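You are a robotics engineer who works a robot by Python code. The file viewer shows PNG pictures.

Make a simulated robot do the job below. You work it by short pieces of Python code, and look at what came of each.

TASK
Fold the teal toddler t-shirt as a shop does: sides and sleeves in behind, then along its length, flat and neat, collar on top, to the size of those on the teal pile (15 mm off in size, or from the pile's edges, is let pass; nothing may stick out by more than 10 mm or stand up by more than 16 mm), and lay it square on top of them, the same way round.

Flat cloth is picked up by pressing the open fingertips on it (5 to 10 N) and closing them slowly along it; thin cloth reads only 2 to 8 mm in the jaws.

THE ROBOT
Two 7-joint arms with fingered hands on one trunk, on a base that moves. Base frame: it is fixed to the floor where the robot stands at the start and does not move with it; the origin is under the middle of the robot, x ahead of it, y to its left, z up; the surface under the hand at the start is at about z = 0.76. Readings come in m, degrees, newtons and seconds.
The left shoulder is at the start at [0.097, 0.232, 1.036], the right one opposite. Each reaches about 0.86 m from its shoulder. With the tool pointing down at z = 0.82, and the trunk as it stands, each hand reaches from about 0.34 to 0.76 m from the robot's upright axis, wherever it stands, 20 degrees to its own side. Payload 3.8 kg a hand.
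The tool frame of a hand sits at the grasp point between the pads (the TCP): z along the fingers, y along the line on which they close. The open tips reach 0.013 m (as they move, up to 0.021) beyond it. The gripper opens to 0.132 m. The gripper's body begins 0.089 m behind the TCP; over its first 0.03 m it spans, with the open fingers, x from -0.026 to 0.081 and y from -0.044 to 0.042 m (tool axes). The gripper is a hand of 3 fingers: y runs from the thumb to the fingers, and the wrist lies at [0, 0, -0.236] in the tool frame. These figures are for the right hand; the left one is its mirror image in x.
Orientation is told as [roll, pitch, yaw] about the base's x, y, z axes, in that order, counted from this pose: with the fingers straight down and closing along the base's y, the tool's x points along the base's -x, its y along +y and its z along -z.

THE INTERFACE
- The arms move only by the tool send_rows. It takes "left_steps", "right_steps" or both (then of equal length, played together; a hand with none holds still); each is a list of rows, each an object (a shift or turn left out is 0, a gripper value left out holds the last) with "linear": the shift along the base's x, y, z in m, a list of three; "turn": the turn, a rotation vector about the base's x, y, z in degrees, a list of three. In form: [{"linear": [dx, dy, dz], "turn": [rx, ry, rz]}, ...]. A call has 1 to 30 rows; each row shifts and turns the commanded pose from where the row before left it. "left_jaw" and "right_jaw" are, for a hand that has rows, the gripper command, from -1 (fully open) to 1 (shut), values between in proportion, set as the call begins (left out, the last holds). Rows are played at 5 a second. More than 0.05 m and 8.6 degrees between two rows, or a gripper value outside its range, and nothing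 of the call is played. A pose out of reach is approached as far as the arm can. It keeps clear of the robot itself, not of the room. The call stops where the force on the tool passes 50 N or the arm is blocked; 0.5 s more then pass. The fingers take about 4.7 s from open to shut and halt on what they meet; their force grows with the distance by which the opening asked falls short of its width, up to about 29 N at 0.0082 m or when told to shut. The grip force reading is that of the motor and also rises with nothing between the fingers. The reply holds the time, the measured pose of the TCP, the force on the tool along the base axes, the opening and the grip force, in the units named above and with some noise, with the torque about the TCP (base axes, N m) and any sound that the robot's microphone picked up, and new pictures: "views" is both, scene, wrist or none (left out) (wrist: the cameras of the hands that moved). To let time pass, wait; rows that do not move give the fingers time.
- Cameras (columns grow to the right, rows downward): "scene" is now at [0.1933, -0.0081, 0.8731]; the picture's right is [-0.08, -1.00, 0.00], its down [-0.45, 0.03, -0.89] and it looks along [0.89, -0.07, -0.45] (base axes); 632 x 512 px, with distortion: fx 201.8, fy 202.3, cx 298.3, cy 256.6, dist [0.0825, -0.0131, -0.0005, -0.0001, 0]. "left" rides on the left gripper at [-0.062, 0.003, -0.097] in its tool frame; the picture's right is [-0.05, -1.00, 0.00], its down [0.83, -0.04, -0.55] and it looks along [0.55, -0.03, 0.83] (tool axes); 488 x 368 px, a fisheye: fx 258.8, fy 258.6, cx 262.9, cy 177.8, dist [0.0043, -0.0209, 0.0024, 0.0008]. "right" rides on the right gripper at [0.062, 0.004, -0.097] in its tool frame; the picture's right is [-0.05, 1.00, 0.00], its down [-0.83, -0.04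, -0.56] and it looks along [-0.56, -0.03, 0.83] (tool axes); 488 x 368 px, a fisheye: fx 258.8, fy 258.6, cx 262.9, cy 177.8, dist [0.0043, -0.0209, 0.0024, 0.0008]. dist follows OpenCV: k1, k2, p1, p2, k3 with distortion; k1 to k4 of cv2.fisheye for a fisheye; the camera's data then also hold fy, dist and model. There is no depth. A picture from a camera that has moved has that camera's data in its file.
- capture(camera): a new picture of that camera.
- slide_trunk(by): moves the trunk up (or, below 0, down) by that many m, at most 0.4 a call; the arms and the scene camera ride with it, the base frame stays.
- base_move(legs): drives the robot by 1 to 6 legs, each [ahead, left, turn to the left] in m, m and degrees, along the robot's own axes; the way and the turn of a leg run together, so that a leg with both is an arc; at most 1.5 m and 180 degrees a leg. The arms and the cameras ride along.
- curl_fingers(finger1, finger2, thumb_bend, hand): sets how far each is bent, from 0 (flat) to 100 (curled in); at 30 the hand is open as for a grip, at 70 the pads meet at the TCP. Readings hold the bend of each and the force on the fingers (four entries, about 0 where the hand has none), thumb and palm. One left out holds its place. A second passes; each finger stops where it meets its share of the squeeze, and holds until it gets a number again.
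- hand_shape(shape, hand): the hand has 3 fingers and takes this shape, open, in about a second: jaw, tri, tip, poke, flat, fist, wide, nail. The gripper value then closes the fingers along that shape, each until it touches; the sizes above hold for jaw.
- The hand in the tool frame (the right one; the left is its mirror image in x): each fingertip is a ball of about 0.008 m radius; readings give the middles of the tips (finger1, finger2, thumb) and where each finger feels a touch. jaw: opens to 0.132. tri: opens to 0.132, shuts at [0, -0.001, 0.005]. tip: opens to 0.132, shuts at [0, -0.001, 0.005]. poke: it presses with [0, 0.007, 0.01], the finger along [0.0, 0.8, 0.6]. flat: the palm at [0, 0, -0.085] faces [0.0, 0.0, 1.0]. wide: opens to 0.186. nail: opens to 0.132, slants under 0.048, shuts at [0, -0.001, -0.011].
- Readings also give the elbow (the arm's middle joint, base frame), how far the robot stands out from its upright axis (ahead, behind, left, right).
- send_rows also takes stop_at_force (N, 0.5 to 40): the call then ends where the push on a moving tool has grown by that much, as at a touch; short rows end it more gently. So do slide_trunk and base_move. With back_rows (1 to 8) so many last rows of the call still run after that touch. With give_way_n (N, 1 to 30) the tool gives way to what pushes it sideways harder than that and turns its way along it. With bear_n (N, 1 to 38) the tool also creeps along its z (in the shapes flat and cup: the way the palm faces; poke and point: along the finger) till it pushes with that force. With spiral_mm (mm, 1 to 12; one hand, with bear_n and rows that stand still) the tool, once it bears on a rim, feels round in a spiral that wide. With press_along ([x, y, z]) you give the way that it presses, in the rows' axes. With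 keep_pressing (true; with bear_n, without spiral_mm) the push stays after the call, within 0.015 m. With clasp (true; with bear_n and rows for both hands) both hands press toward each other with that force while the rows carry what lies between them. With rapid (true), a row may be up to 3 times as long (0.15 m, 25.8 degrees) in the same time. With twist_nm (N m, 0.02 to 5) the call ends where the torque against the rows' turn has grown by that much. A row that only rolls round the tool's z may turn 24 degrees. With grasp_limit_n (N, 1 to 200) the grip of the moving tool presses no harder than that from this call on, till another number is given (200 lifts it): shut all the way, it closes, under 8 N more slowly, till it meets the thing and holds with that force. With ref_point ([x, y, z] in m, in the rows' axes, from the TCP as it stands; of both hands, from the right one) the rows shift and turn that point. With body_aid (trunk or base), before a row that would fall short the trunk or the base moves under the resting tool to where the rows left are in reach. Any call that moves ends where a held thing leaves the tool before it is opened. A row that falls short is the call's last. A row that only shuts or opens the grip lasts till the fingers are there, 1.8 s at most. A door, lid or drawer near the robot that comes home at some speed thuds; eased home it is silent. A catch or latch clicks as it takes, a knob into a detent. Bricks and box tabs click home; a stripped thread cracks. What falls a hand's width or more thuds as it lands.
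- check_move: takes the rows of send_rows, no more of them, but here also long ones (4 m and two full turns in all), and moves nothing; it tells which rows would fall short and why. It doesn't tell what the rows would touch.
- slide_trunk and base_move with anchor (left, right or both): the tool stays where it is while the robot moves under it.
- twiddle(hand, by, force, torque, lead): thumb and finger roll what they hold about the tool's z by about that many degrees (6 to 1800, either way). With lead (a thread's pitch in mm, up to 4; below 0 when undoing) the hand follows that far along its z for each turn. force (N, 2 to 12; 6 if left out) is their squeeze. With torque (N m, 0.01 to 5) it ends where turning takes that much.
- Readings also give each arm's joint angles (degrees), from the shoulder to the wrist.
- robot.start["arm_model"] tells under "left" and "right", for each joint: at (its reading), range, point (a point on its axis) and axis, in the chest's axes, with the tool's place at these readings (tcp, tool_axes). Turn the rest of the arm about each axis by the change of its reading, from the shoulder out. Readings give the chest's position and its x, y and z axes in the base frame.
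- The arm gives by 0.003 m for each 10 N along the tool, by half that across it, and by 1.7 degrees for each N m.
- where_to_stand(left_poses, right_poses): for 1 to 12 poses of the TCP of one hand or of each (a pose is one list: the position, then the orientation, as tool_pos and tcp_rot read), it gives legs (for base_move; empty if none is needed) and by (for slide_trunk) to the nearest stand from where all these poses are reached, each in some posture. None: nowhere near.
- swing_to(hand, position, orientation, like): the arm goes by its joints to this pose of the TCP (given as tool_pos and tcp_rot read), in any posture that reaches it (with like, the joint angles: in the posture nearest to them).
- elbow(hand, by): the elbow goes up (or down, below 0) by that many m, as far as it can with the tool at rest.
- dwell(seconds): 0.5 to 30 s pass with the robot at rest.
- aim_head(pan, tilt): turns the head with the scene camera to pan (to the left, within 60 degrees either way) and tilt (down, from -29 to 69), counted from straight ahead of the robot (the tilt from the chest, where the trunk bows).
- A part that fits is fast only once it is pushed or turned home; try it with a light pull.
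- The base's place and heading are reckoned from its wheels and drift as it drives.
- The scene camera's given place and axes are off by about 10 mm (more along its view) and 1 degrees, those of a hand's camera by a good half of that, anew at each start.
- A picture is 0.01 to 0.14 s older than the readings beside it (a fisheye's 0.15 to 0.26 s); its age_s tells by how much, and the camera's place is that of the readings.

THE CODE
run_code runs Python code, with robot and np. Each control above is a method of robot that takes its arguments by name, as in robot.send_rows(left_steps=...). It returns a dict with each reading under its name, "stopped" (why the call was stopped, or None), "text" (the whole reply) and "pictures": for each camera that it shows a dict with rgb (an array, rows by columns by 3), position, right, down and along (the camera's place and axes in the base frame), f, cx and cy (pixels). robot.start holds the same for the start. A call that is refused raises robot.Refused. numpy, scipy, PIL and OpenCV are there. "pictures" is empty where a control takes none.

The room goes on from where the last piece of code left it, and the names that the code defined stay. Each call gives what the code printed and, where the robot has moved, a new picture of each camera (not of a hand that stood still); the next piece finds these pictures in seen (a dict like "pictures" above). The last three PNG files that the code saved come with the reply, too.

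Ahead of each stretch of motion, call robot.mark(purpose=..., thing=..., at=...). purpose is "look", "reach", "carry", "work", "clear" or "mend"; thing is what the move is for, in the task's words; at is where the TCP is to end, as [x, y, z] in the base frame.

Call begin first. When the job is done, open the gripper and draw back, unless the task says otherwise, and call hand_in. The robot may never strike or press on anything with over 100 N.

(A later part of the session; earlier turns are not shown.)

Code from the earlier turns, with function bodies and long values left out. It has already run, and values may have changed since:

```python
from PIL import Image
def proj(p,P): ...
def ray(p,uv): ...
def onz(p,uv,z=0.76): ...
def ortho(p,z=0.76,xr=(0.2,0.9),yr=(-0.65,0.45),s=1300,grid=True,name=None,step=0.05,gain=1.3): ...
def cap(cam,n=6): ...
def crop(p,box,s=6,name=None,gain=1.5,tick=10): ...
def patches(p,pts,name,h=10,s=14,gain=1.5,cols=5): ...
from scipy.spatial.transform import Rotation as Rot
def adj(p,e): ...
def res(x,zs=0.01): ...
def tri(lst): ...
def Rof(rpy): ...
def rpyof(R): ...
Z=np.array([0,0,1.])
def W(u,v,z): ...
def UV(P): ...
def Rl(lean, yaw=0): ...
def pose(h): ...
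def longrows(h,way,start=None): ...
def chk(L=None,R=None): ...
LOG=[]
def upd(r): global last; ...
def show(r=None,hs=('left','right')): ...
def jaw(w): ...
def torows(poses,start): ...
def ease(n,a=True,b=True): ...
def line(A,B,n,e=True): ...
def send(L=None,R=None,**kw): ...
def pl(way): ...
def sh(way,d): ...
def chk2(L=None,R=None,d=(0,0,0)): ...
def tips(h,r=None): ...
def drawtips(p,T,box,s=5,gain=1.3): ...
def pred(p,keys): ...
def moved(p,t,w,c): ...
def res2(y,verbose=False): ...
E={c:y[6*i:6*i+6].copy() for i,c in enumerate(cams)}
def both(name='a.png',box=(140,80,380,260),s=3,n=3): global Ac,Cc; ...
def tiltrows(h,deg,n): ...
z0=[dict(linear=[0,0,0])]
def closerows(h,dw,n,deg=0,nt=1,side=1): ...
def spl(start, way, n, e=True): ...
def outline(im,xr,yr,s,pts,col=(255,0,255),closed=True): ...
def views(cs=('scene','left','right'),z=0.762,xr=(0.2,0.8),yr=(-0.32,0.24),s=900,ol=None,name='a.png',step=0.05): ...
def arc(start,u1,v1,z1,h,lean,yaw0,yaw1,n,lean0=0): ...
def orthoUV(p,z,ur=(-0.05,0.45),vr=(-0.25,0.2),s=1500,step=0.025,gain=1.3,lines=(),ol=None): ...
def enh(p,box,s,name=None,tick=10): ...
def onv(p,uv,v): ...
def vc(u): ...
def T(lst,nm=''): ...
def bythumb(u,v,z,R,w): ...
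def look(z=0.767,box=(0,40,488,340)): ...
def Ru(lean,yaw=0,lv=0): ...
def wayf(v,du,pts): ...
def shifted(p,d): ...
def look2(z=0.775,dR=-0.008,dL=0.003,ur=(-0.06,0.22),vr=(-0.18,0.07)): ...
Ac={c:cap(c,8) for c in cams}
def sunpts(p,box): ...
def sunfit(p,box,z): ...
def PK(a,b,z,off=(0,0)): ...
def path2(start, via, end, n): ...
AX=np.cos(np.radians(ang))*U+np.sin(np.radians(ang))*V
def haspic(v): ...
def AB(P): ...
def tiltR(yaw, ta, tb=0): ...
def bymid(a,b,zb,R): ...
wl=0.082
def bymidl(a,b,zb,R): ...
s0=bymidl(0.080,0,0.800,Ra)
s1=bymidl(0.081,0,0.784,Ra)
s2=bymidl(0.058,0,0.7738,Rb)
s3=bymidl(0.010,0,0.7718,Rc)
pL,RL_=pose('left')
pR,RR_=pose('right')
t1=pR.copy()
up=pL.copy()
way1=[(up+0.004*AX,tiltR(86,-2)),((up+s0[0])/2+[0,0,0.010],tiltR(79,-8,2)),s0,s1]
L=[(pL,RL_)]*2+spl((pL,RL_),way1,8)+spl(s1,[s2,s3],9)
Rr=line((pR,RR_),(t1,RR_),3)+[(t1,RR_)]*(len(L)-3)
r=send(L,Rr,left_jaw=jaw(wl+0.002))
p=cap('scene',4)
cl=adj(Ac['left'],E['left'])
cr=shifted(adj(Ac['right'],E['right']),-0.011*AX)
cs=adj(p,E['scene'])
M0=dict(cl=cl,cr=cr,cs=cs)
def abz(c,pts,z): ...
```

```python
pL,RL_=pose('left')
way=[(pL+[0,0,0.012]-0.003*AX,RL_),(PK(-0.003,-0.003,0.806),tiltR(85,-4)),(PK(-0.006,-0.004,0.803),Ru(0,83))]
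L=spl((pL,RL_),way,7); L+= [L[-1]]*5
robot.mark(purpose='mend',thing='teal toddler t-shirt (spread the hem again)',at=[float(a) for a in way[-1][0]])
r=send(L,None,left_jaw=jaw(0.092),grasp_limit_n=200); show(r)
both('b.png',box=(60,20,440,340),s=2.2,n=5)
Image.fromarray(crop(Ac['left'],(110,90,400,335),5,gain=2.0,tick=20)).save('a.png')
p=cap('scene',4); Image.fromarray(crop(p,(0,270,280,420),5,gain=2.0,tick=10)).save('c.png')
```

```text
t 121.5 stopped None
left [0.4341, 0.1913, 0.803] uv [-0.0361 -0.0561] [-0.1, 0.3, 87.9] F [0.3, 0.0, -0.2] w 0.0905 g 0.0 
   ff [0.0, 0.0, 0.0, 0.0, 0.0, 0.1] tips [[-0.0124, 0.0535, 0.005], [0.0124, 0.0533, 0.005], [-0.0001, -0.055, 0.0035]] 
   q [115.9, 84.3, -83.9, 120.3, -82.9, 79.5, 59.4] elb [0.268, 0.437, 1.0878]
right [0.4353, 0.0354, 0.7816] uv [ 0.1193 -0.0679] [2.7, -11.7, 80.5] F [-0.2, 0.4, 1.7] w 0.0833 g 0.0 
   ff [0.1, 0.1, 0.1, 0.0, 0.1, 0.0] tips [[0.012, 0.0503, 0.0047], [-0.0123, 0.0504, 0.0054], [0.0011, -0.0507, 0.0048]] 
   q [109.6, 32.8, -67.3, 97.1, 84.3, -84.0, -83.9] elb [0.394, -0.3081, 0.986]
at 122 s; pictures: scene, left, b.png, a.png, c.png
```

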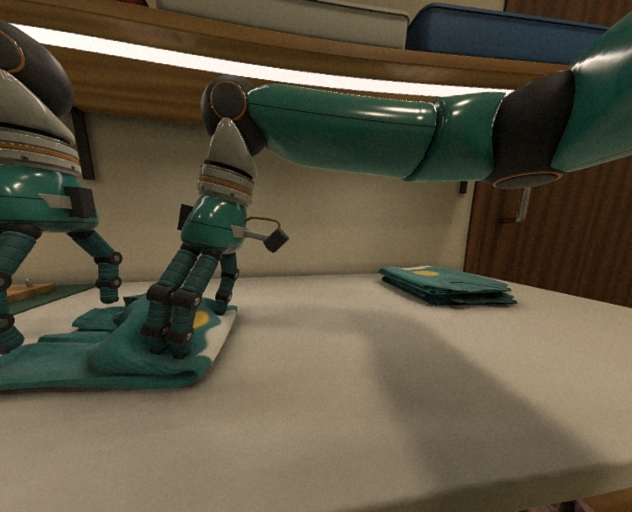

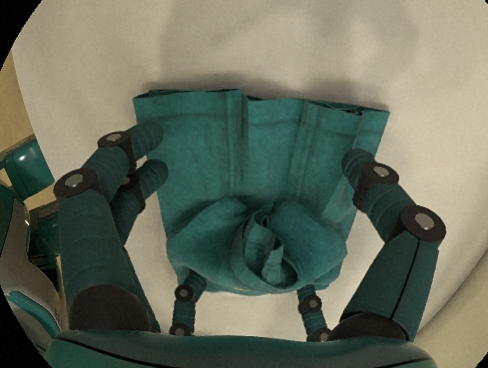

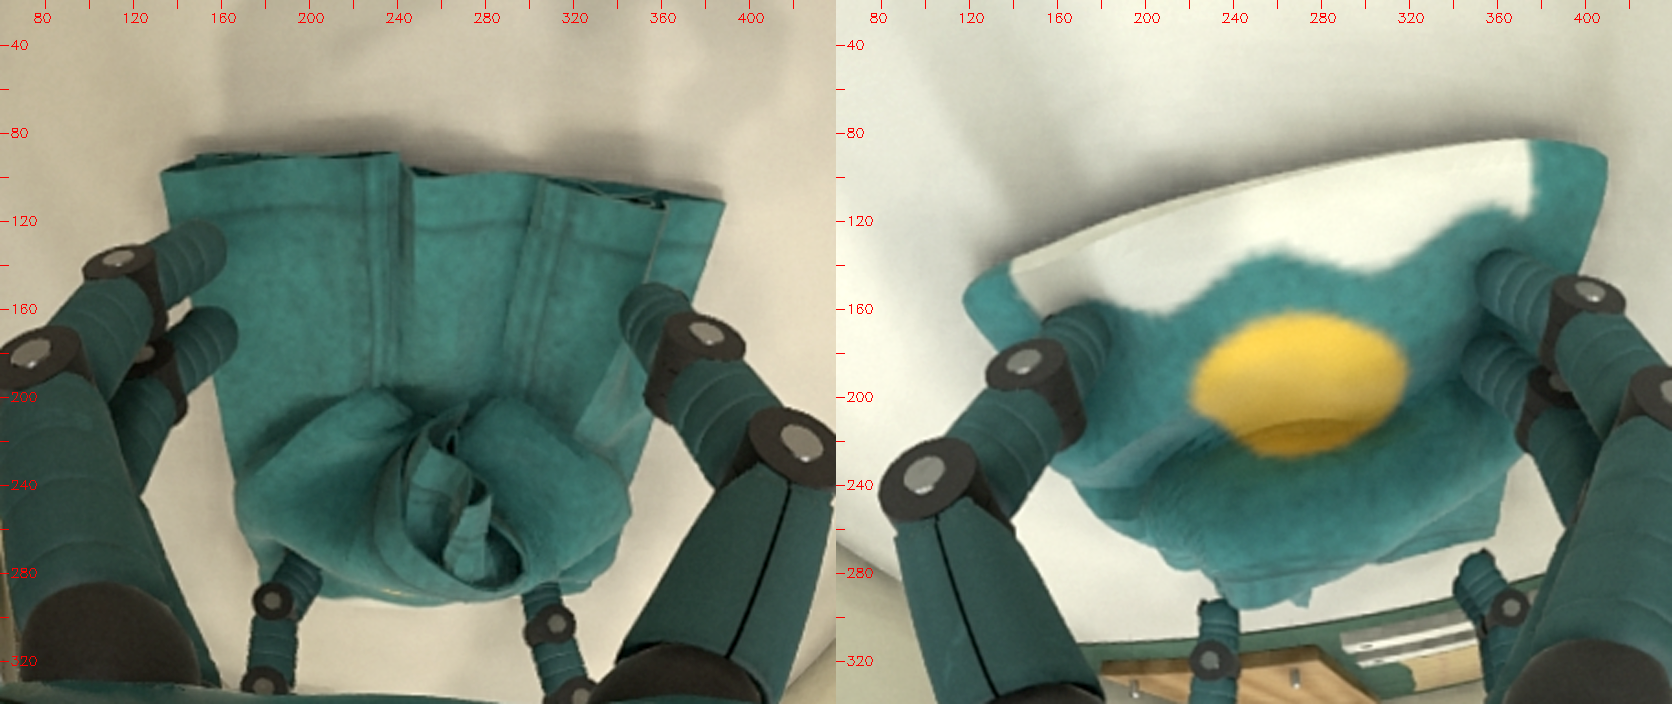

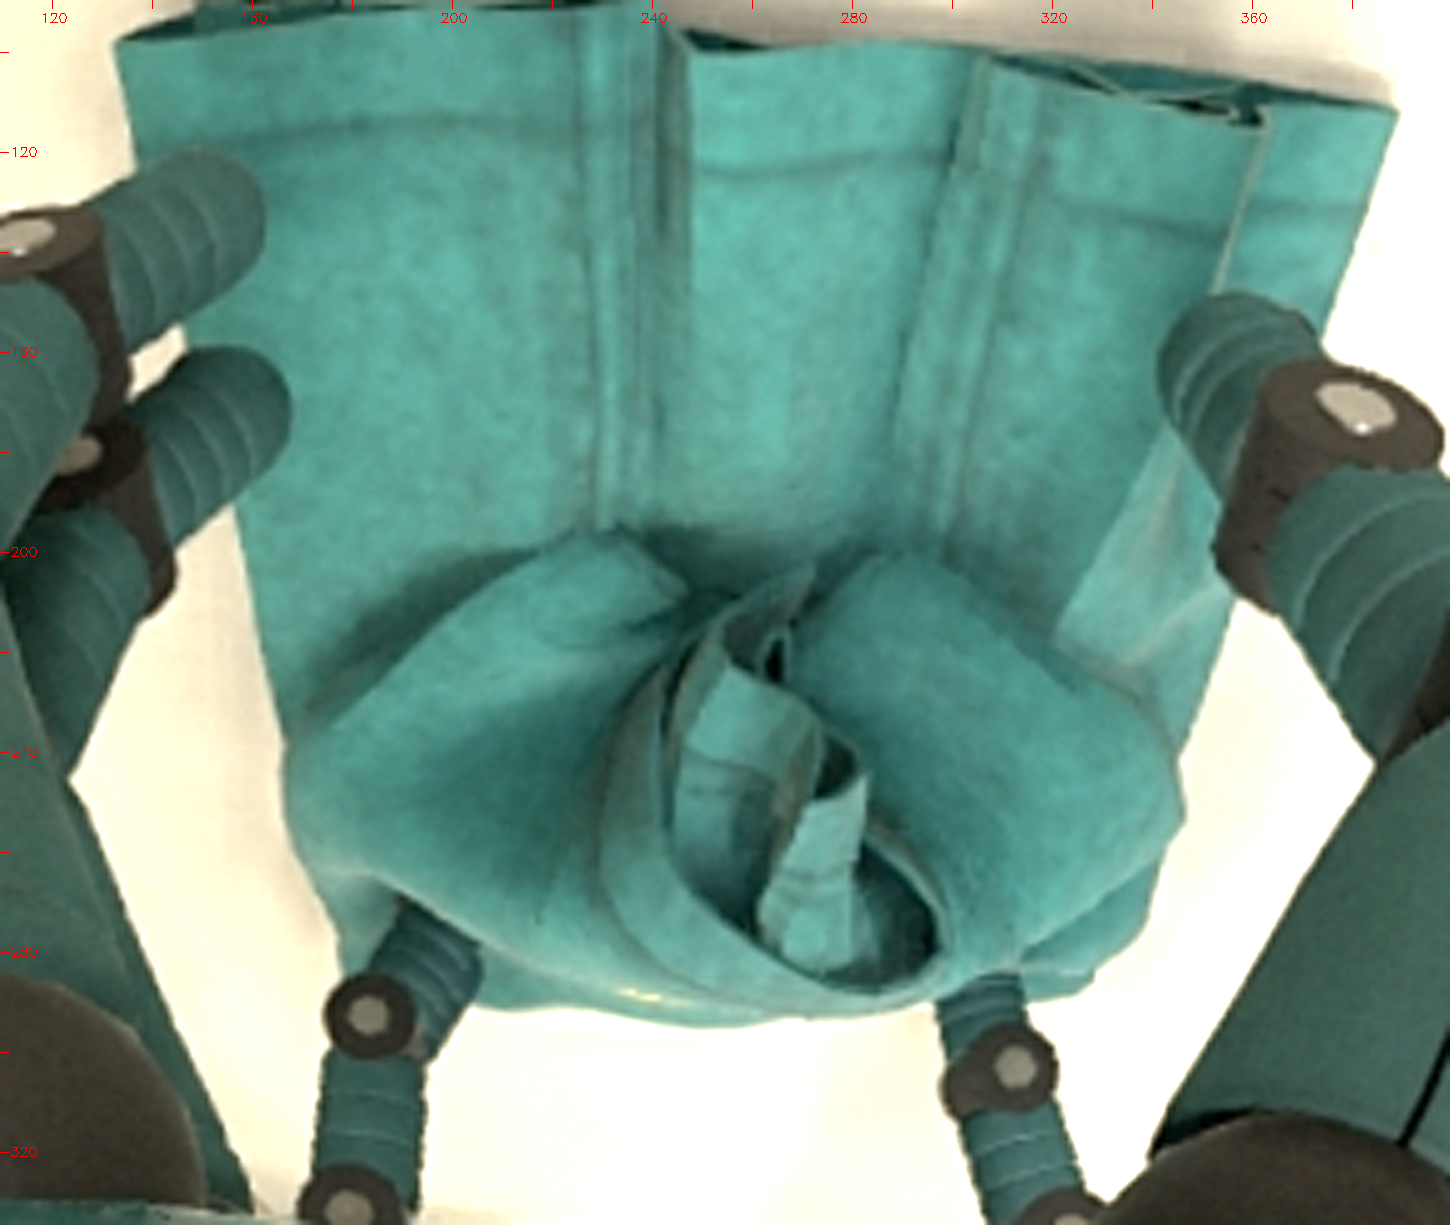

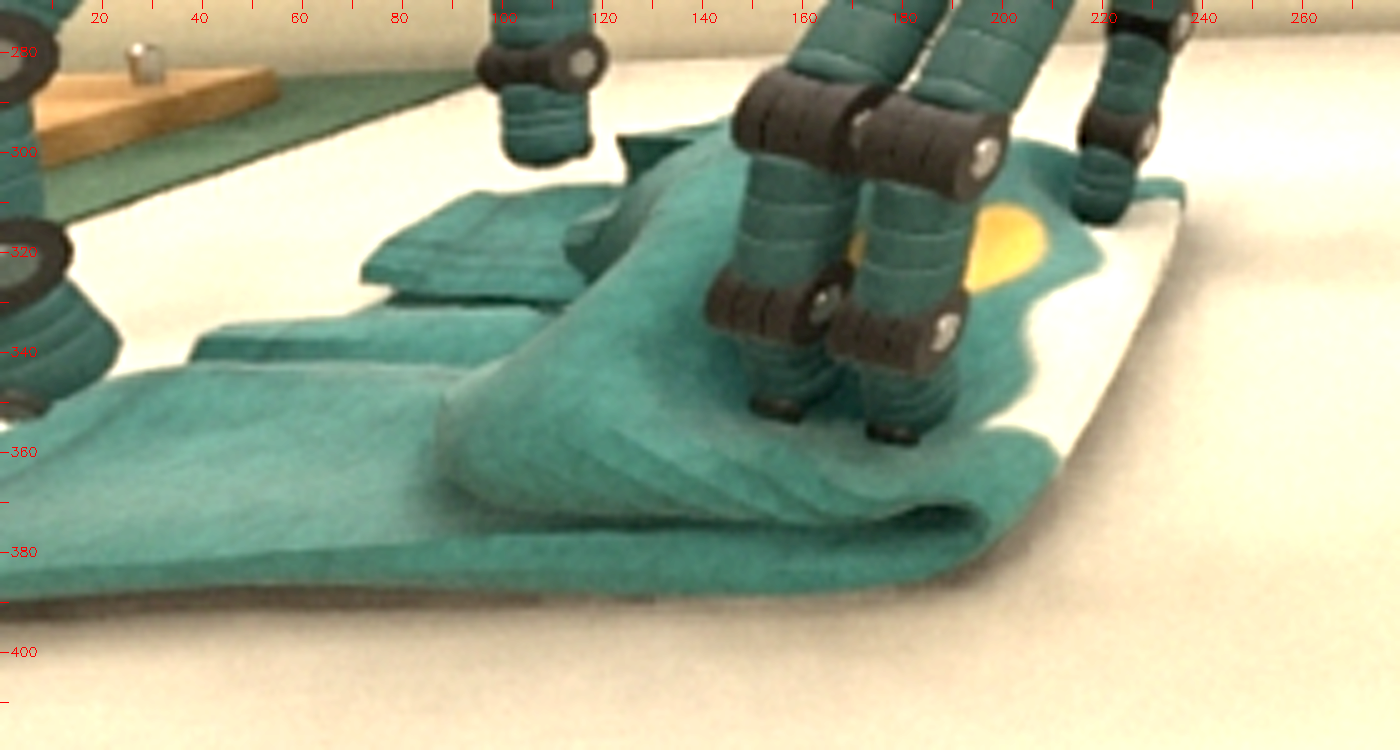

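```python
cl=adj(Ac['left'],E['left']); cr=shifted(adj(Ac['right'],E['right']),-0.011*AX); cs=adj(p,E['scene'])
M1=dict(cl=cl,cr=cr,cs=cs)
q=cap('left',10)
Image.fromarray(np.vstack([crop(q,(125,78,265,128),10,gain=2.0,tick=10),crop(q,(255,82,395,132),10,gain=2.0,tick=10)])).save('a.png')
for z in (0.7615,0.768):
    print(z,'hem',abz(cl,[(133,98),(149,90),(241,89),(247,99),(306,101),(362,114),(388,112)],z))
    print('   near edge',abz(cl,[(146,155),(157,195),(167,240)],z),'far edge',abz(cl,[(374,157),(356,210),(346,240)],z))
for nm,a,b in [('ridge hem end',(362,114),(95,308)),('flap corner',(306,101),(72,323)),('pleat',(247,99),(41,335))]:
    X,e=tri([(cl,a),(cs,b)]); print(nm,np.round(AB(X)*1000),X[2],e)
for nm,a,b in [('near tip',(272,203),(268,187)),('V tip',(283,244),(270,246)),('front low',(285,288),(268,286)),('back kink',(254,220),(243,212)),('near sh.corner',(246,208),(240,192))]:
    X,e=tri([(cl,a),(M0['cl'],b)]); print(nm,np.round(AB(X)*1000),X[2],e)
print(np.round(AB(tips('left'))*1000).tolist())
```

```text
0.7615 hem [[-27.0, -83.0], [-32.0, -71.0], [-32.0, -13.0], [-26.0, -9.0], [-27.0, 27.0], [-22.0, 65.0], [-26.0, 83.0]]
   near edge [[15.0, -80.0], [51.0, -78.0], [103.0, -80.0]] far edge [[9.0, 82.0], [59.0, 81.0], [95.0, 83.0]]
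0.768 hem [[-29.0, -80.0], [-34.0, -68.0], [-34.0, -12.0], [-28.0, -9.0], [-29.0, 26.0], [-24.0, 62.0], [-28.0, 80.0]]
   near edge [[11.0, -77.0], [46.0, -75.0], [96.0, -76.0]] far edge [[5.0, 78.0], [53.0, 78.0], [88.0, 79.0]]
ridge hem end [-27.  58.] 0.78 [array([1.7, 1.9]), array([-1.2,  0.8])]
flap corner [-28.  27.] 0.7723 [array([3.1, 3.1]), array([-2.8,  1.3])]
pleat [-28.  -6.] 0.7745 [array([4. , 3.4]), array([-4.3,  1.5])]
near tip [51. 13.] 0.7641 [array([ 1.8, -0.7]), array([-2.1,  0.6])]
V tip [41. 15.] 0.8139 [array([-1.2,  0.2]), array([ 1.4, -0.1])]
front low [83. 21.] 0.8176 [array([-0.7,  0.1]), array([ 0.8, -0. ])]
back kink [40. -1.] 0.7952 [array([ 0.6, -0.1]), array([-0.7,  0. ])]
near sh.corner [47. -5.] 0.7753 [array([ 2.7, -0.7]), array([-3.2,  0.6])]
[[-18.0, -57.0], [7.0, -57.0], [-6.0, 51.0]]
at 122 s; pictures: a.png
```

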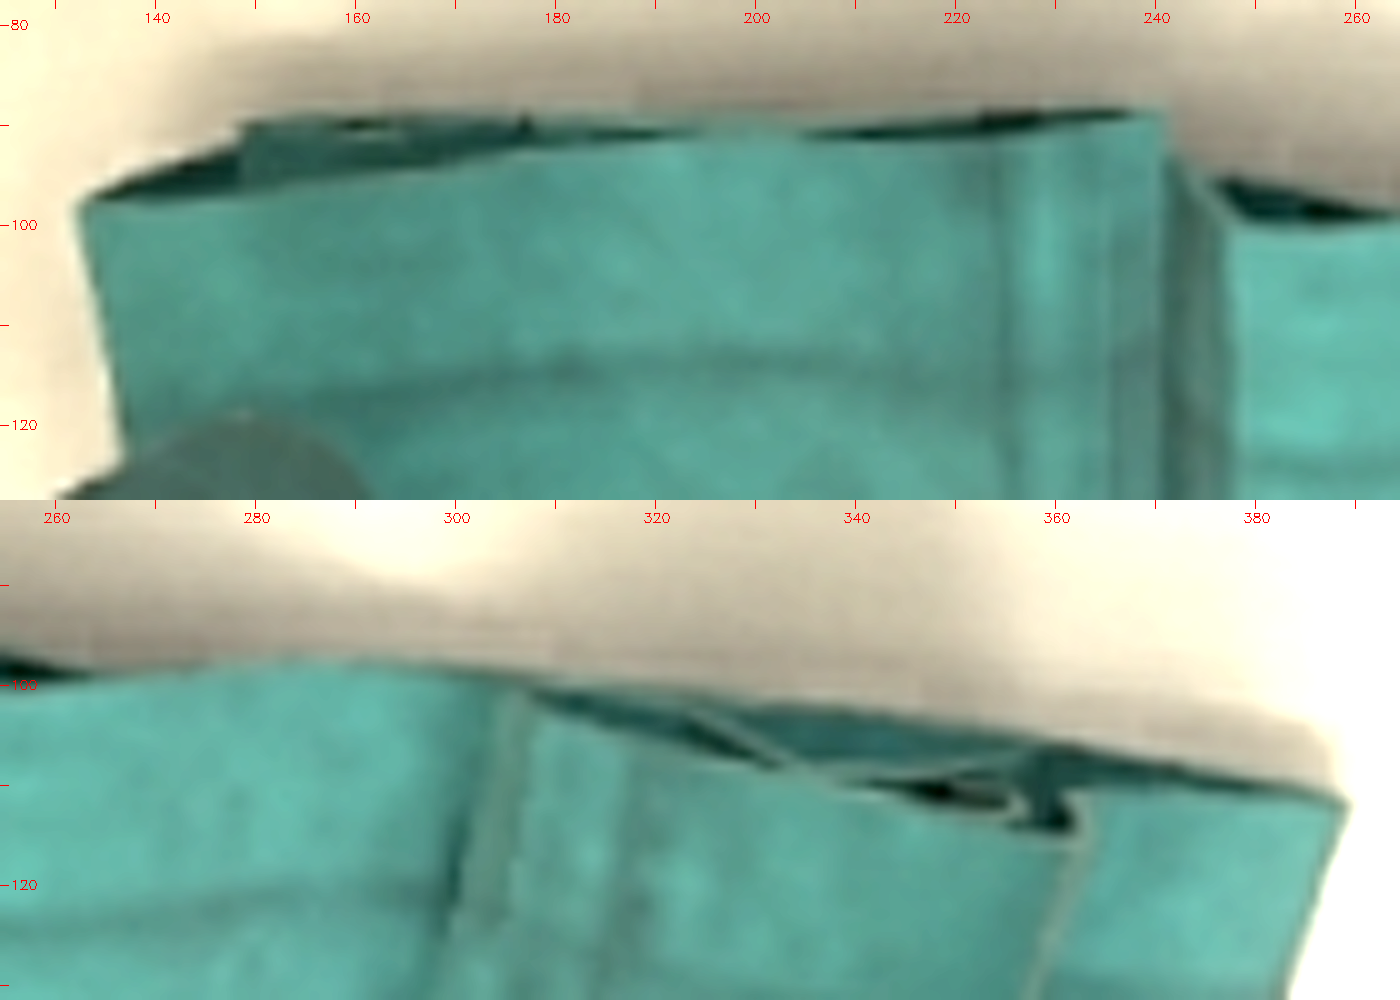

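```python
pL,RL_=pose('left')
Rn=Ru(0,83)
h1=(PK(0.002,0.0005,0.800),Rn); h2=(PK(0.002,0.0005,0.7775),Rn)
L=line((pL,RL_),h1,4)+[h1]+line(h1,h2,4)
robot.mark(purpose='mend',thing='teal toddler t-shirt (spread the hem again)',at=[float(a) for a in h2[0]])
r=send(L,None,left_jaw=jaw(0.116)); show(r,('left',))
r=upd(robot.send_rows(left_steps=z0*2,bear_n=3)); show(r,('left',))
if r['left_grip_width']>0.11:
    r=upd(robot.send_rows(left_steps=z0*4,left_jaw=-1,grasp_limit_n=200,bear_n=3)); show(r,('left',))
q=cap('left',8)
Image.fromarray(crop(q,(90,85,430,335),4.3,gain=2.0,tick=20)).save('a.png')
p=cap('scene',4); Image.fromarray(crop(p,(0,270,280,420),5,gain=2.0,tick=10)).save('c.png')
```

```text
t 123.7 stopped None
left [0.4381, 0.1828, 0.7771] uv [-0.0273 -0.0528] [-0.1, -0.2, 88.0] F [0.2, 0.2, 1.0] w 0.1145 g 0.1 
   ff [0.1, 0.0, 0.0, 0.1, 0.1, 0.1] tips [[-0.0117, 0.0667, 0.0059], [0.0118, 0.0663, 0.0045], [-0.0001, -0.0667, 0.0032]] 
   q [113.4, 81.2, -84.9, 119.4, -86.3, 77.6, 61.3] elb [0.2809, 0.4291, 1.0759]
t 124.3 stopped None
left [0.4381, 0.1829, 0.7764] uv [-0.0274 -0.0528] [0.0, -0.2, 88.0] F [0.4, 0.0, 1.3] w 0.1158 g 0.1 
   ff [0.0, 0.0, 0.1, 0.1, 0.0, 0.1] tips [[-0.0117, 0.0667, 0.0059], [0.0118, 0.0663, 0.0045], [-0.0001, -0.0667, 0.0032]] 
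   q [113.3, 81.2, -84.9, 119.3, -86.3, 77.6, 61.2] elb [0.2809, 0.4291, 1.0759]
t 125.8 stopped None
left [0.4372, 0.1824, 0.775] uv [-0.027  -0.0537] [0.3, -0.2, 87.9] F [-0.4, 0.1, 3.2] w 0.1318 g 0.0 
   ff [0.0, 0.0, 0.0, 0.0, 0.0, 0.0] tips [[-0.0119, 0.0748, 0.0055], [0.0113, 0.0748, 0.0058], [0.0, -0.0747, 0.004]] 
   q [113.1, 81.0, -84.9, 119.2, -86.2, 77.6, 61.2] elb [0.2821, 0.4283, 1.075]
at 126 s; pictures: scene, left, a.png, c.png
```

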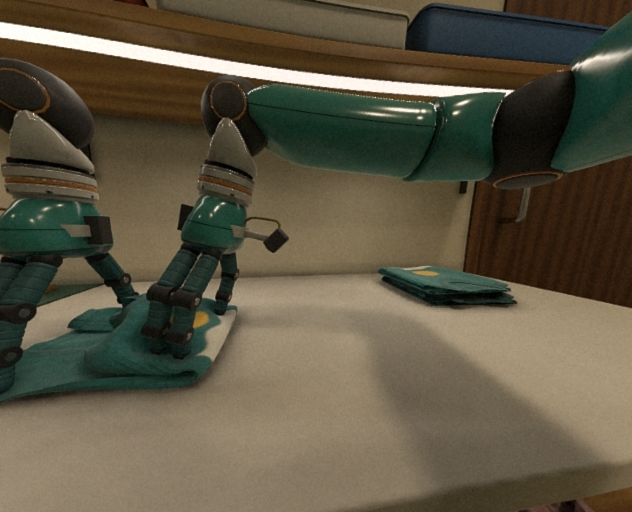

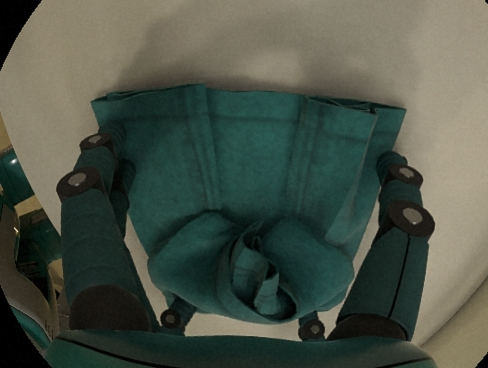

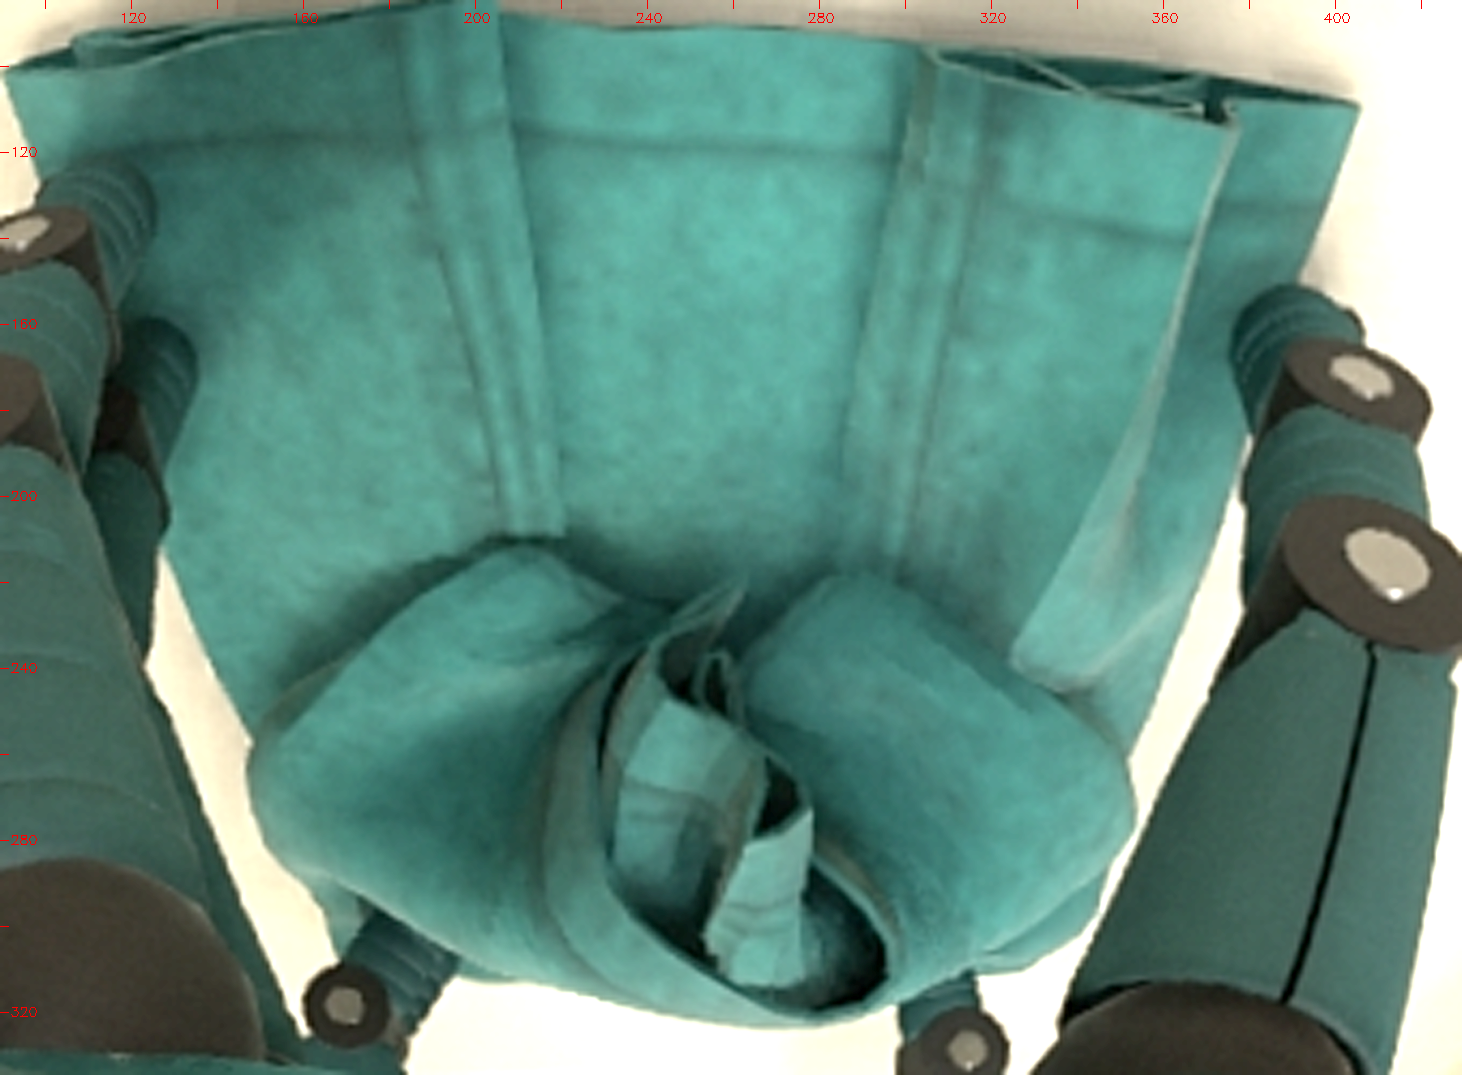

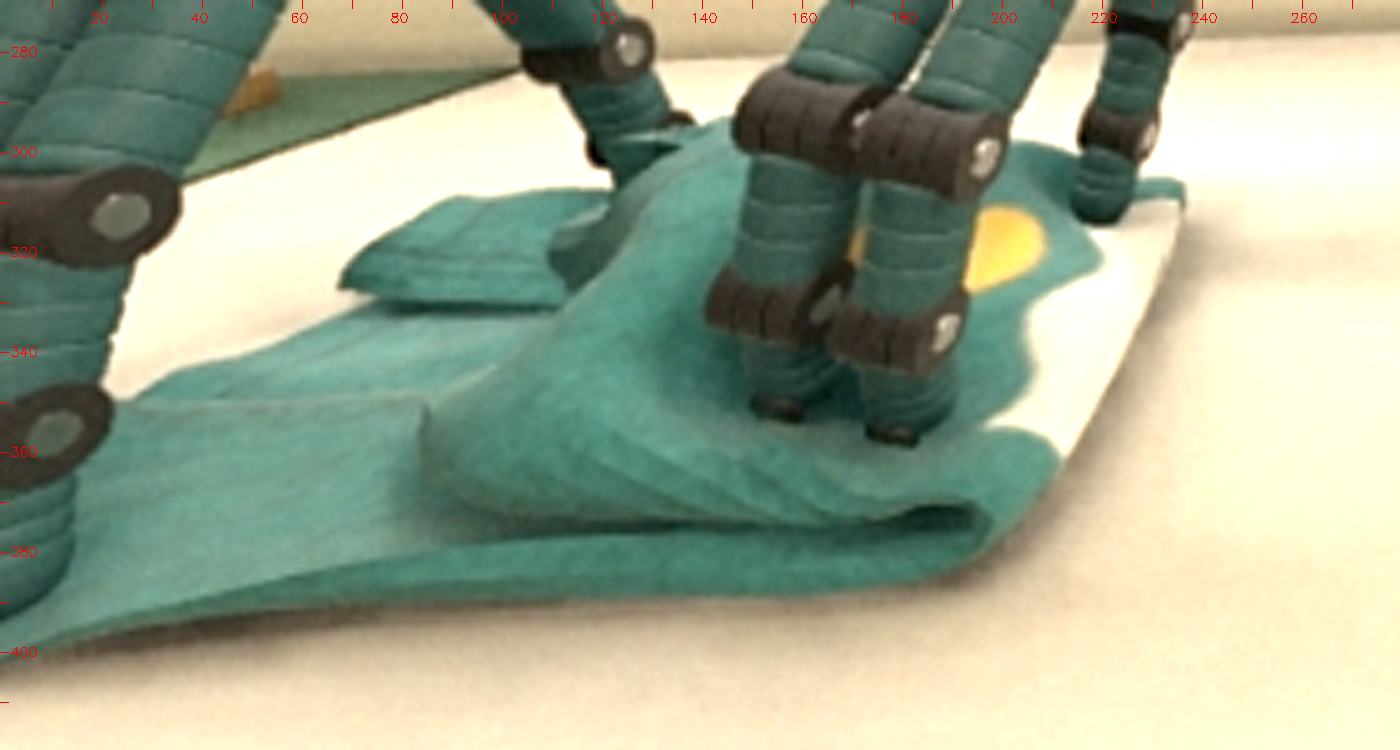

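```python
pL,RL_=pose('left'); pR,RR_=pose('right')
Rs=tiltR(83,0,3)   # wrist to the far side: thumb low, fingers high
th=np.array([0,-0.0747,0.004])
def byth(a,b,zb,R): return (PK(a,b,zb+0.008)-R@th,R)
way=[byth(0.000,0.075,0.7715,Rs),byth(-0.002,0.062,0.7715,Rs),byth(-0.004,0.040,0.7725,Rs),byth(-0.010,0.036,0.795,Rs)]
L=line((pL,RL_),way[0],2)+spl(way[0],way[1:],8)
upR=(pR+[0,0,0.045]+0.01*AX,RR_)
Rr=[(pR,RR_)]*5+line((pR,RR_),upR,5)
robot.mark(purpose='mend',thing='teal toddler t-shirt (flatten the far flap)',at=[float(a) for a in way[-1][0]])
r=send(L,Rr); show(r)
both('b.png',box=(60,20,440,340),s=2.2,n=5)
p=cap('scene',4); Image.fromarray(crop(p,(0,270,280,420),5,gain=2.0,tick=10)).save('c.png')
```

```text
t 128.2 stopped None
left [0.4003, 0.1968, 0.8097] uv [-0.0444 -0.0893] [2.6, 0.3, 87.9] F [0.2, -0.2, 0.1] w 0.1318 g 0.1 
   ff [0.1, 0.0, 0.1, 0.1, 0.0, 0.0] tips [[-0.012, 0.0742, 0.0059], [0.0113, 0.0748, 0.0058], [0.0, -0.0747, 0.004]] 
   q [114.9, 87.6, -81.6, 125.3, -80.1, 81.7, 60.8] elb [0.2521, 0.447, 1.0901]
right [0.434, 0.0253, 0.826] uv [ 0.1293 -0.0701] [2.9, -11.7, 80.5] F [-0.1, 0.4, 0.0] w 0.0833 g 0.0 
   ff [0.0, 0.0, 0.0, 0.0, 0.0, 0.0] tips [[0.012, 0.0503, 0.0047], [-0.0123, 0.0504, 0.0054], [0.0011, -0.0507, 0.0048]] 
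   q [112.6, 35.1, -63.8, 98.8, 88.6, -87.8, -83.2] elb [0.3952, -0.3159, 1.008]
at 128 s; pictures: scene, right, left, b.png, c.png
```

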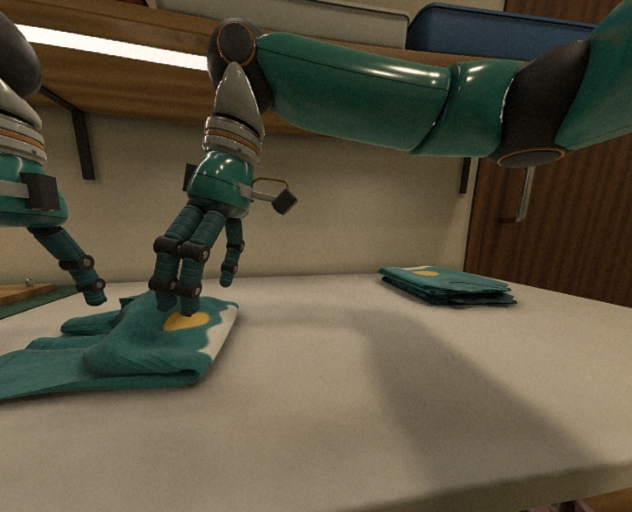

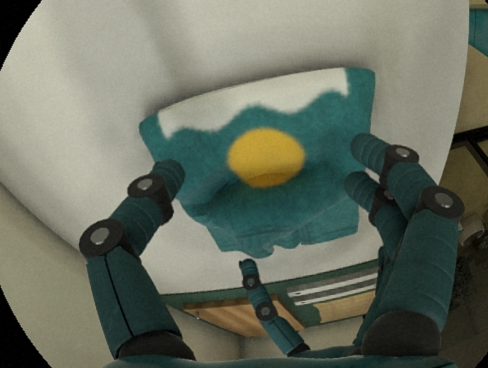

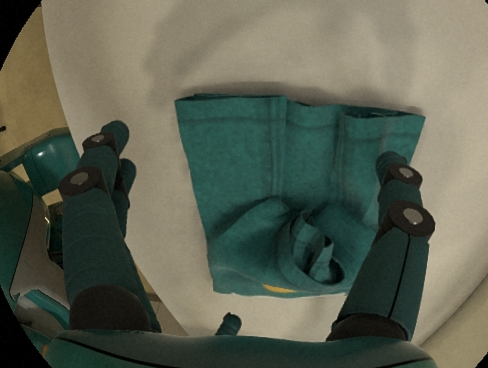

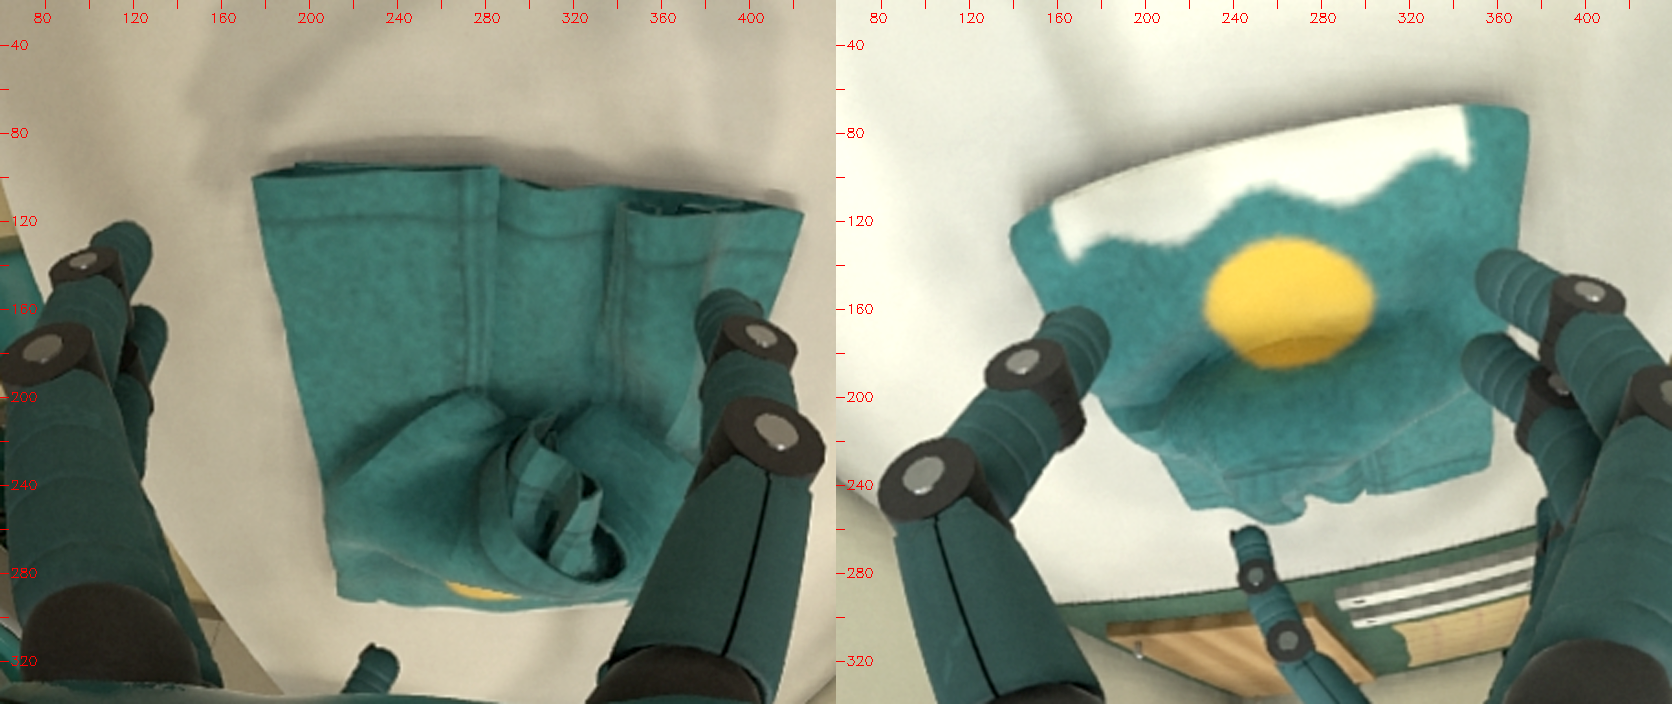

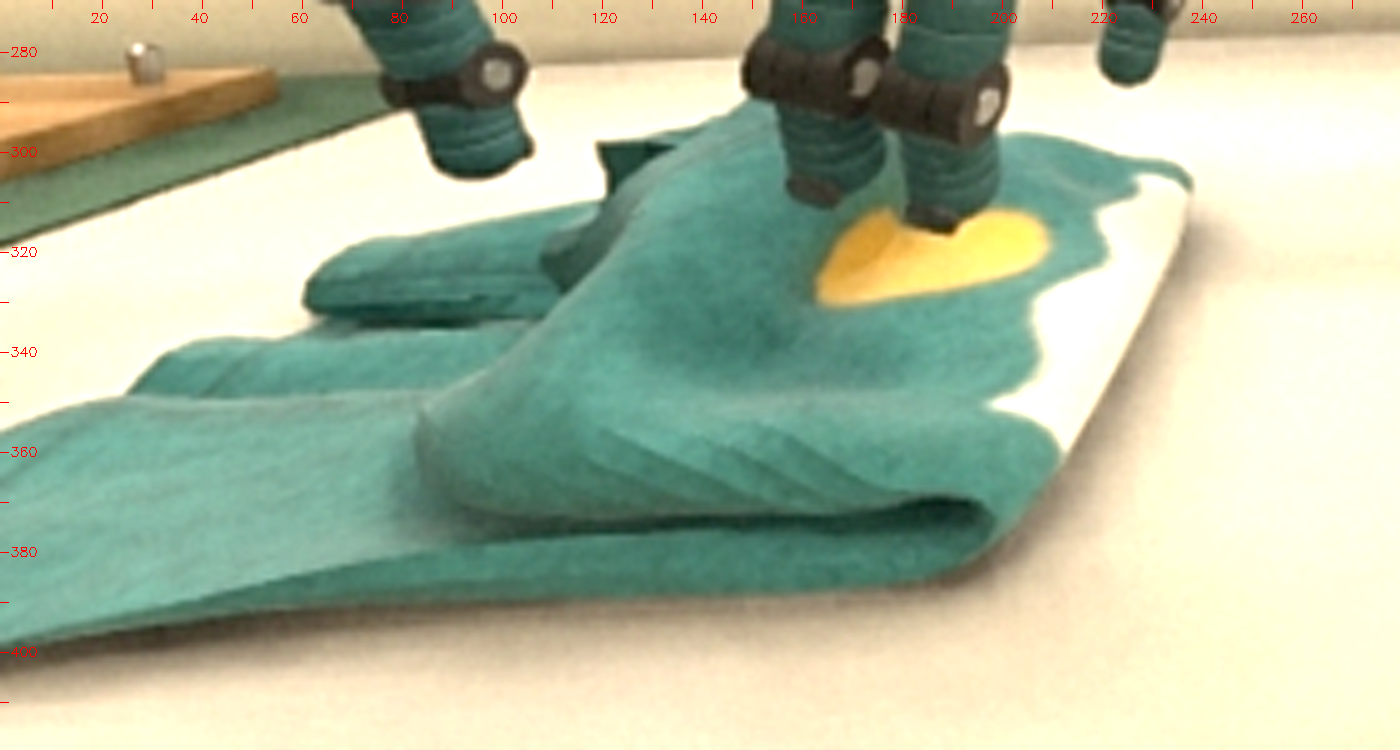

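```python
cl=adj(Ac['left'],E['left']); cr=shifted(adj(Ac['right'],E['right']),-0.011*AX); cs=adj(p,E['scene'])
M2=dict(cl=cl,cr=cr,cs=cs)
Image.fromarray(crop(cap('left',10),(195,180,385,300),7.5,gain=2.1,tick=10)).save('a.png')
for nm,a,b in [('near corner',(275,197),(83.5,353)),('V tip',(332,243),(119.5,298.5)),('near tip',(312,207),(108,322)),('far flap corner',(341,112),(61,329)),('near flap corner',(286,96),(14,350))]:
    X,e=tri([(cl,a),(cs,b)]); print(nm,np.round(AB(X)*1000),X[2],e)
for z in (0.77,0.776,0.782):
    print(z,'near lobe',abz(cl,[(212,240),(230,224),(250,208),(268,197),(279,197),(290,207)],z))
    print('   far lobe',abz(cl,[(316,210),(330,203),(345,207),(360,220),(378,232)],z))
print('scene near lobe lower edge',abz(cs,[(86,362),(92,368),(104,372),(125,372)],0.771))
print('hem',abz(cl,[(174,100),(300,101),(424,116)],0.7625))
for nm,a,b in [('far corner',(330,203),(287,199)),('near corner',(275,197),(231,196))]:
    X,e=tri([(cl,a),(M1['cl'],b)]); print(nm,np.round(AB(X)*1000),X[2],e)
```

```text
near corner [ 40. -25.] 0.7672 [array([-3.7, -3.7]), array([ 4.7, -3.3])]
V tip [44. 14.] 0.8099 [array([-0.6, -0.9]), array([ 0.5, -0.5])]
near tip [37.  3.] 0.7842 [array([0.1, 0.2]), array([-0.1,  0.1])]
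far flap corner [-27.  14.] 0.7713 [array([1.9, 1.9]), array([-1.9,  1. ])]
near flap corner [-33. -21.] 0.7681 [array([0.6, 0.5]), array([-0.7,  0.3])]
0.77 near lobe [[94.0, -73.0], [72.0, -56.0], [53.0, -40.0], [42.0, -27.0], [41.0, -19.0], [50.0, -10.0]]
   far lobe [[51.0, 10.0], [44.0, 20.0], [47.0, 33.0], [60.0, 49.0], [74.0, 71.0]]
0.776 near lobe [[87.0, -71.0], [66.0, -55.0], [48.0, -40.0], [37.0, -28.0], [36.0, -20.0], [45.0, -11.0]]
   far lobe [[46.0, 8.0], [39.0, 18.0], [42.0, 30.0], [55.0, 46.0], [68.0, 67.0]]
0.782 near lobe [[80.0, -70.0], [60.0, -54.0], [43.0, -40.0], [32.0, -28.0], [31.0, -20.0], [40.0, -12.0]]
   far lobe [[41.0, 7.0], [34.0, 15.0], [37.0, 27.0], [49.0, 43.0], [62.0, 63.0]]
scene near lobe lower edge [[63.0, -52.0], [77.0, -62.0], [92.0, -68.0], [110.0, -70.0]]
hem [[-27.0, -93.0], [-30.0, -12.0], [-32.0, 78.0]]
far corner [52. 24.] 0.7584 [array([ 0.1, -0.8]), array([-0. ,  0.8])]
near corner [ 61. -21.] 0.7448 [array([-0. ,  0.2]), array([-0. , -0.2])]
at 128 s; pictures: a.png
```

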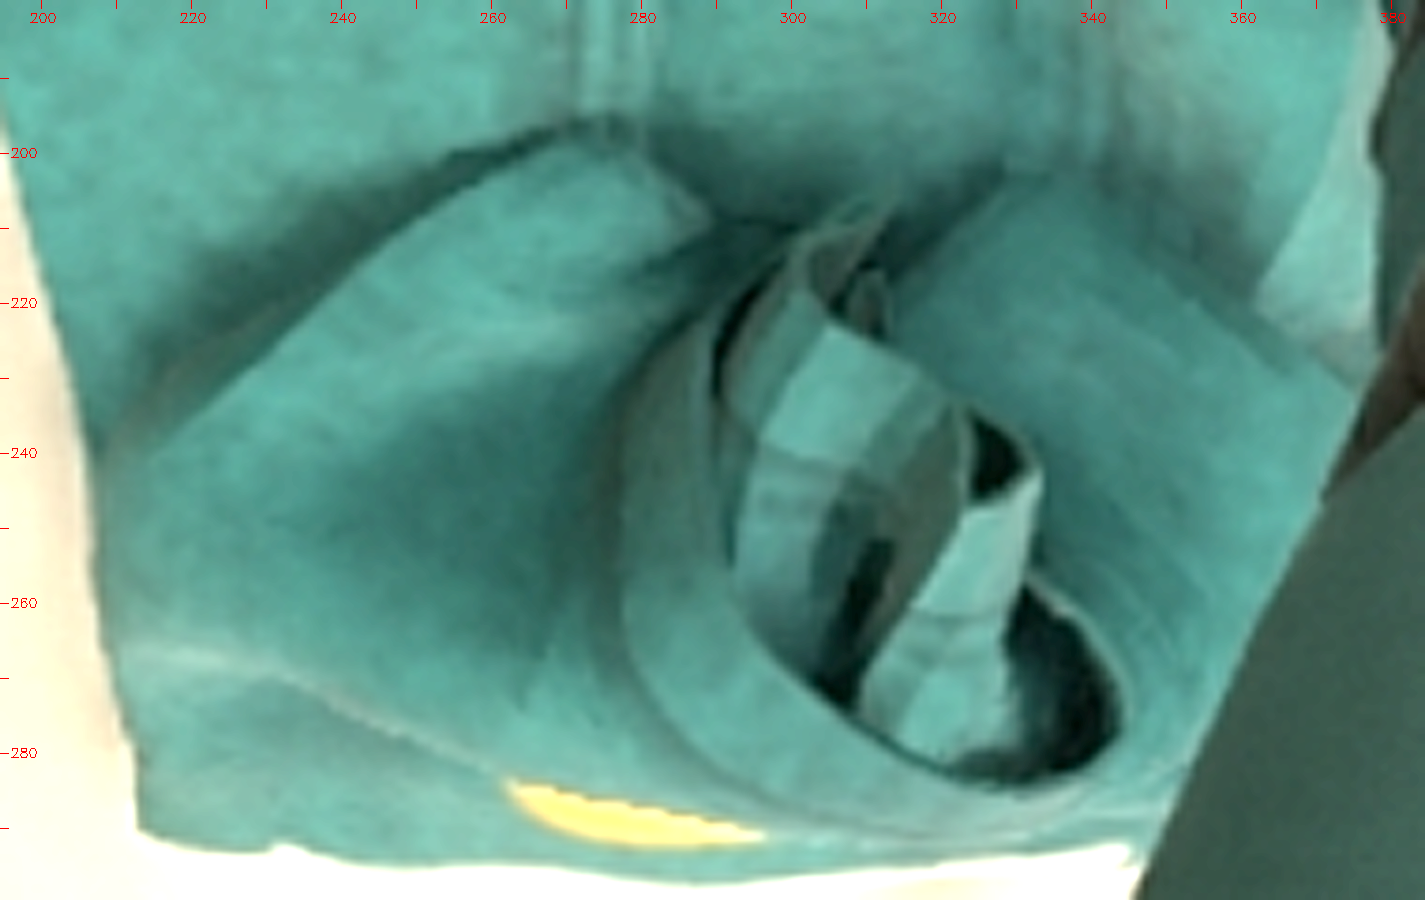

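```python
def leanR(yaw,deg):
    # deg>0: wrist leans to the fingers' side; deg<0: to the thumb's side
    R=Ru(0,yaw); yv=R[:,1]; return Rot.from_rotvec(np.cross(Z,yv)*np.radians(deg)).as_matrix()@R
def tipsl(h,w):
    s=1 if h=='right' else -1
    return np.array([[0.012*s,0.008+w/2,0.005],[-0.012*s,0.008+w/2,0.005],[0,-0.009-w/2,0.004]])
def byfing(a,b,zb,R,w): return (PK(a,b,zb+0.008)-R@np.array([0,0.008+w/2,0.005]),R)
def byth2(a,b,zb,R,w): return (PK(a,b,zb+0.008)-R@np.array([0,-0.009-w/2,0.004]),R)
wn=0.022
RN=leanR(42,14)
hR=byfing(0.0427+0.011-0.006,-0.0502+0.007-0.007,0.805,RN,wn)
RF=leanR(130,-12)
hL=byth2(-0.005,0.092,0.812,RF,wn)
for h,P_ in (('right',hR),('left',hL)):
    tp=P_[0]+tipsl(h,wn)@P_[1].T; print(h,np.round(AB(tp)*1000).tolist(),np.round(tp[:,2],4),'wrist',np.round(AB(P_[0]-0.236*P_[1][:,2])*1000))
pL,RL_=pose('left'); pR,RR_=pose('right')
n=19
L=path2((pL,RL_),(PK(-0.03,0.03,0.832),RF),hL,n-6)+[hL]*6
Rr=[(pR,RR_)]+path2((pR,RR_),(PK(0.11,-0.05,0.846),RN),hR,n-2)+[hR]
chk2([L[5],L[9],hL],[Rr[5],Rr[9],hR])
print(max(np.linalg.norm(r['turn']) for r in torows(L,pose('left'))+torows(Rr,pose('right'))))
robot.mark(purpose='mend',thing='teal toddler t-shirt (reach for the turned-in shoulders)',at=[float(a) for a in hR[0]])
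r=send(L,Rr,left_jaw=jaw(wn),right_jaw=jaw(wn)); show(r)
both('b.png',box=(60,20,440,340),s=2.2,n=5)
p=cap('scene',4); Image.fromarray(crop(p,(0,270,280,420),5,gain=2.0,tick=10)).save('c.png')
```

```text
right [[57.0, -58.0], [39.0, -42.0], [72.0, -22.0]] [0.813  0.813  0.8234] wrist [ 22. -80.]
left [[15.0, 57.0], [31.0, 75.0], [-5.0, 92.0]] [0.8271 0.8271 0.82  ] wrist [-27. 113.]
   every row is in reach
4.715067241064325
t 132.1 stopped None
left [0.5163, 0.1747, 0.8281] uv [-0.0127  0.0244] [12.1, -0.2, 134.6] F [0.4, 0.3, 0.2] w 0.0215 g 0.0 
   ff [0.0, 0.0, 0.0, 0.0, 0.0, 0.0] tips [[-0.0121, 0.0194, 0.0042], [0.0114, 0.0187, 0.0044], [0.0001, -0.0201, 0.0047]] 
   q [118.4, 72.6, -83.8, 90.2, -67.9, 85.5, 87.1] elb [0.3171, 0.3918, 1.0811]
right [0.3988, 0.1286, 0.8226] uv [ 0.0234 -0.0965] [-13.7, 0.0, 46.7] F [0.2, 0.0, 0.2] w 0.022 g 0.1 
   ff [0.0, 0.0, 0.0, 0.0, 0.1, 0.1] tips [[0.012, 0.0187, 0.0043], [-0.0118, 0.019, 0.0046], [0.0003, -0.0202, 0.0037]] 
   q [128.8, 5.0, -75.0, 73.5, 84.2, -100.5, -41.6] elb [0.3601, -0.1319, 1.0499]
at 132 s; pictures: scene, right, left, b.png, c.png
```

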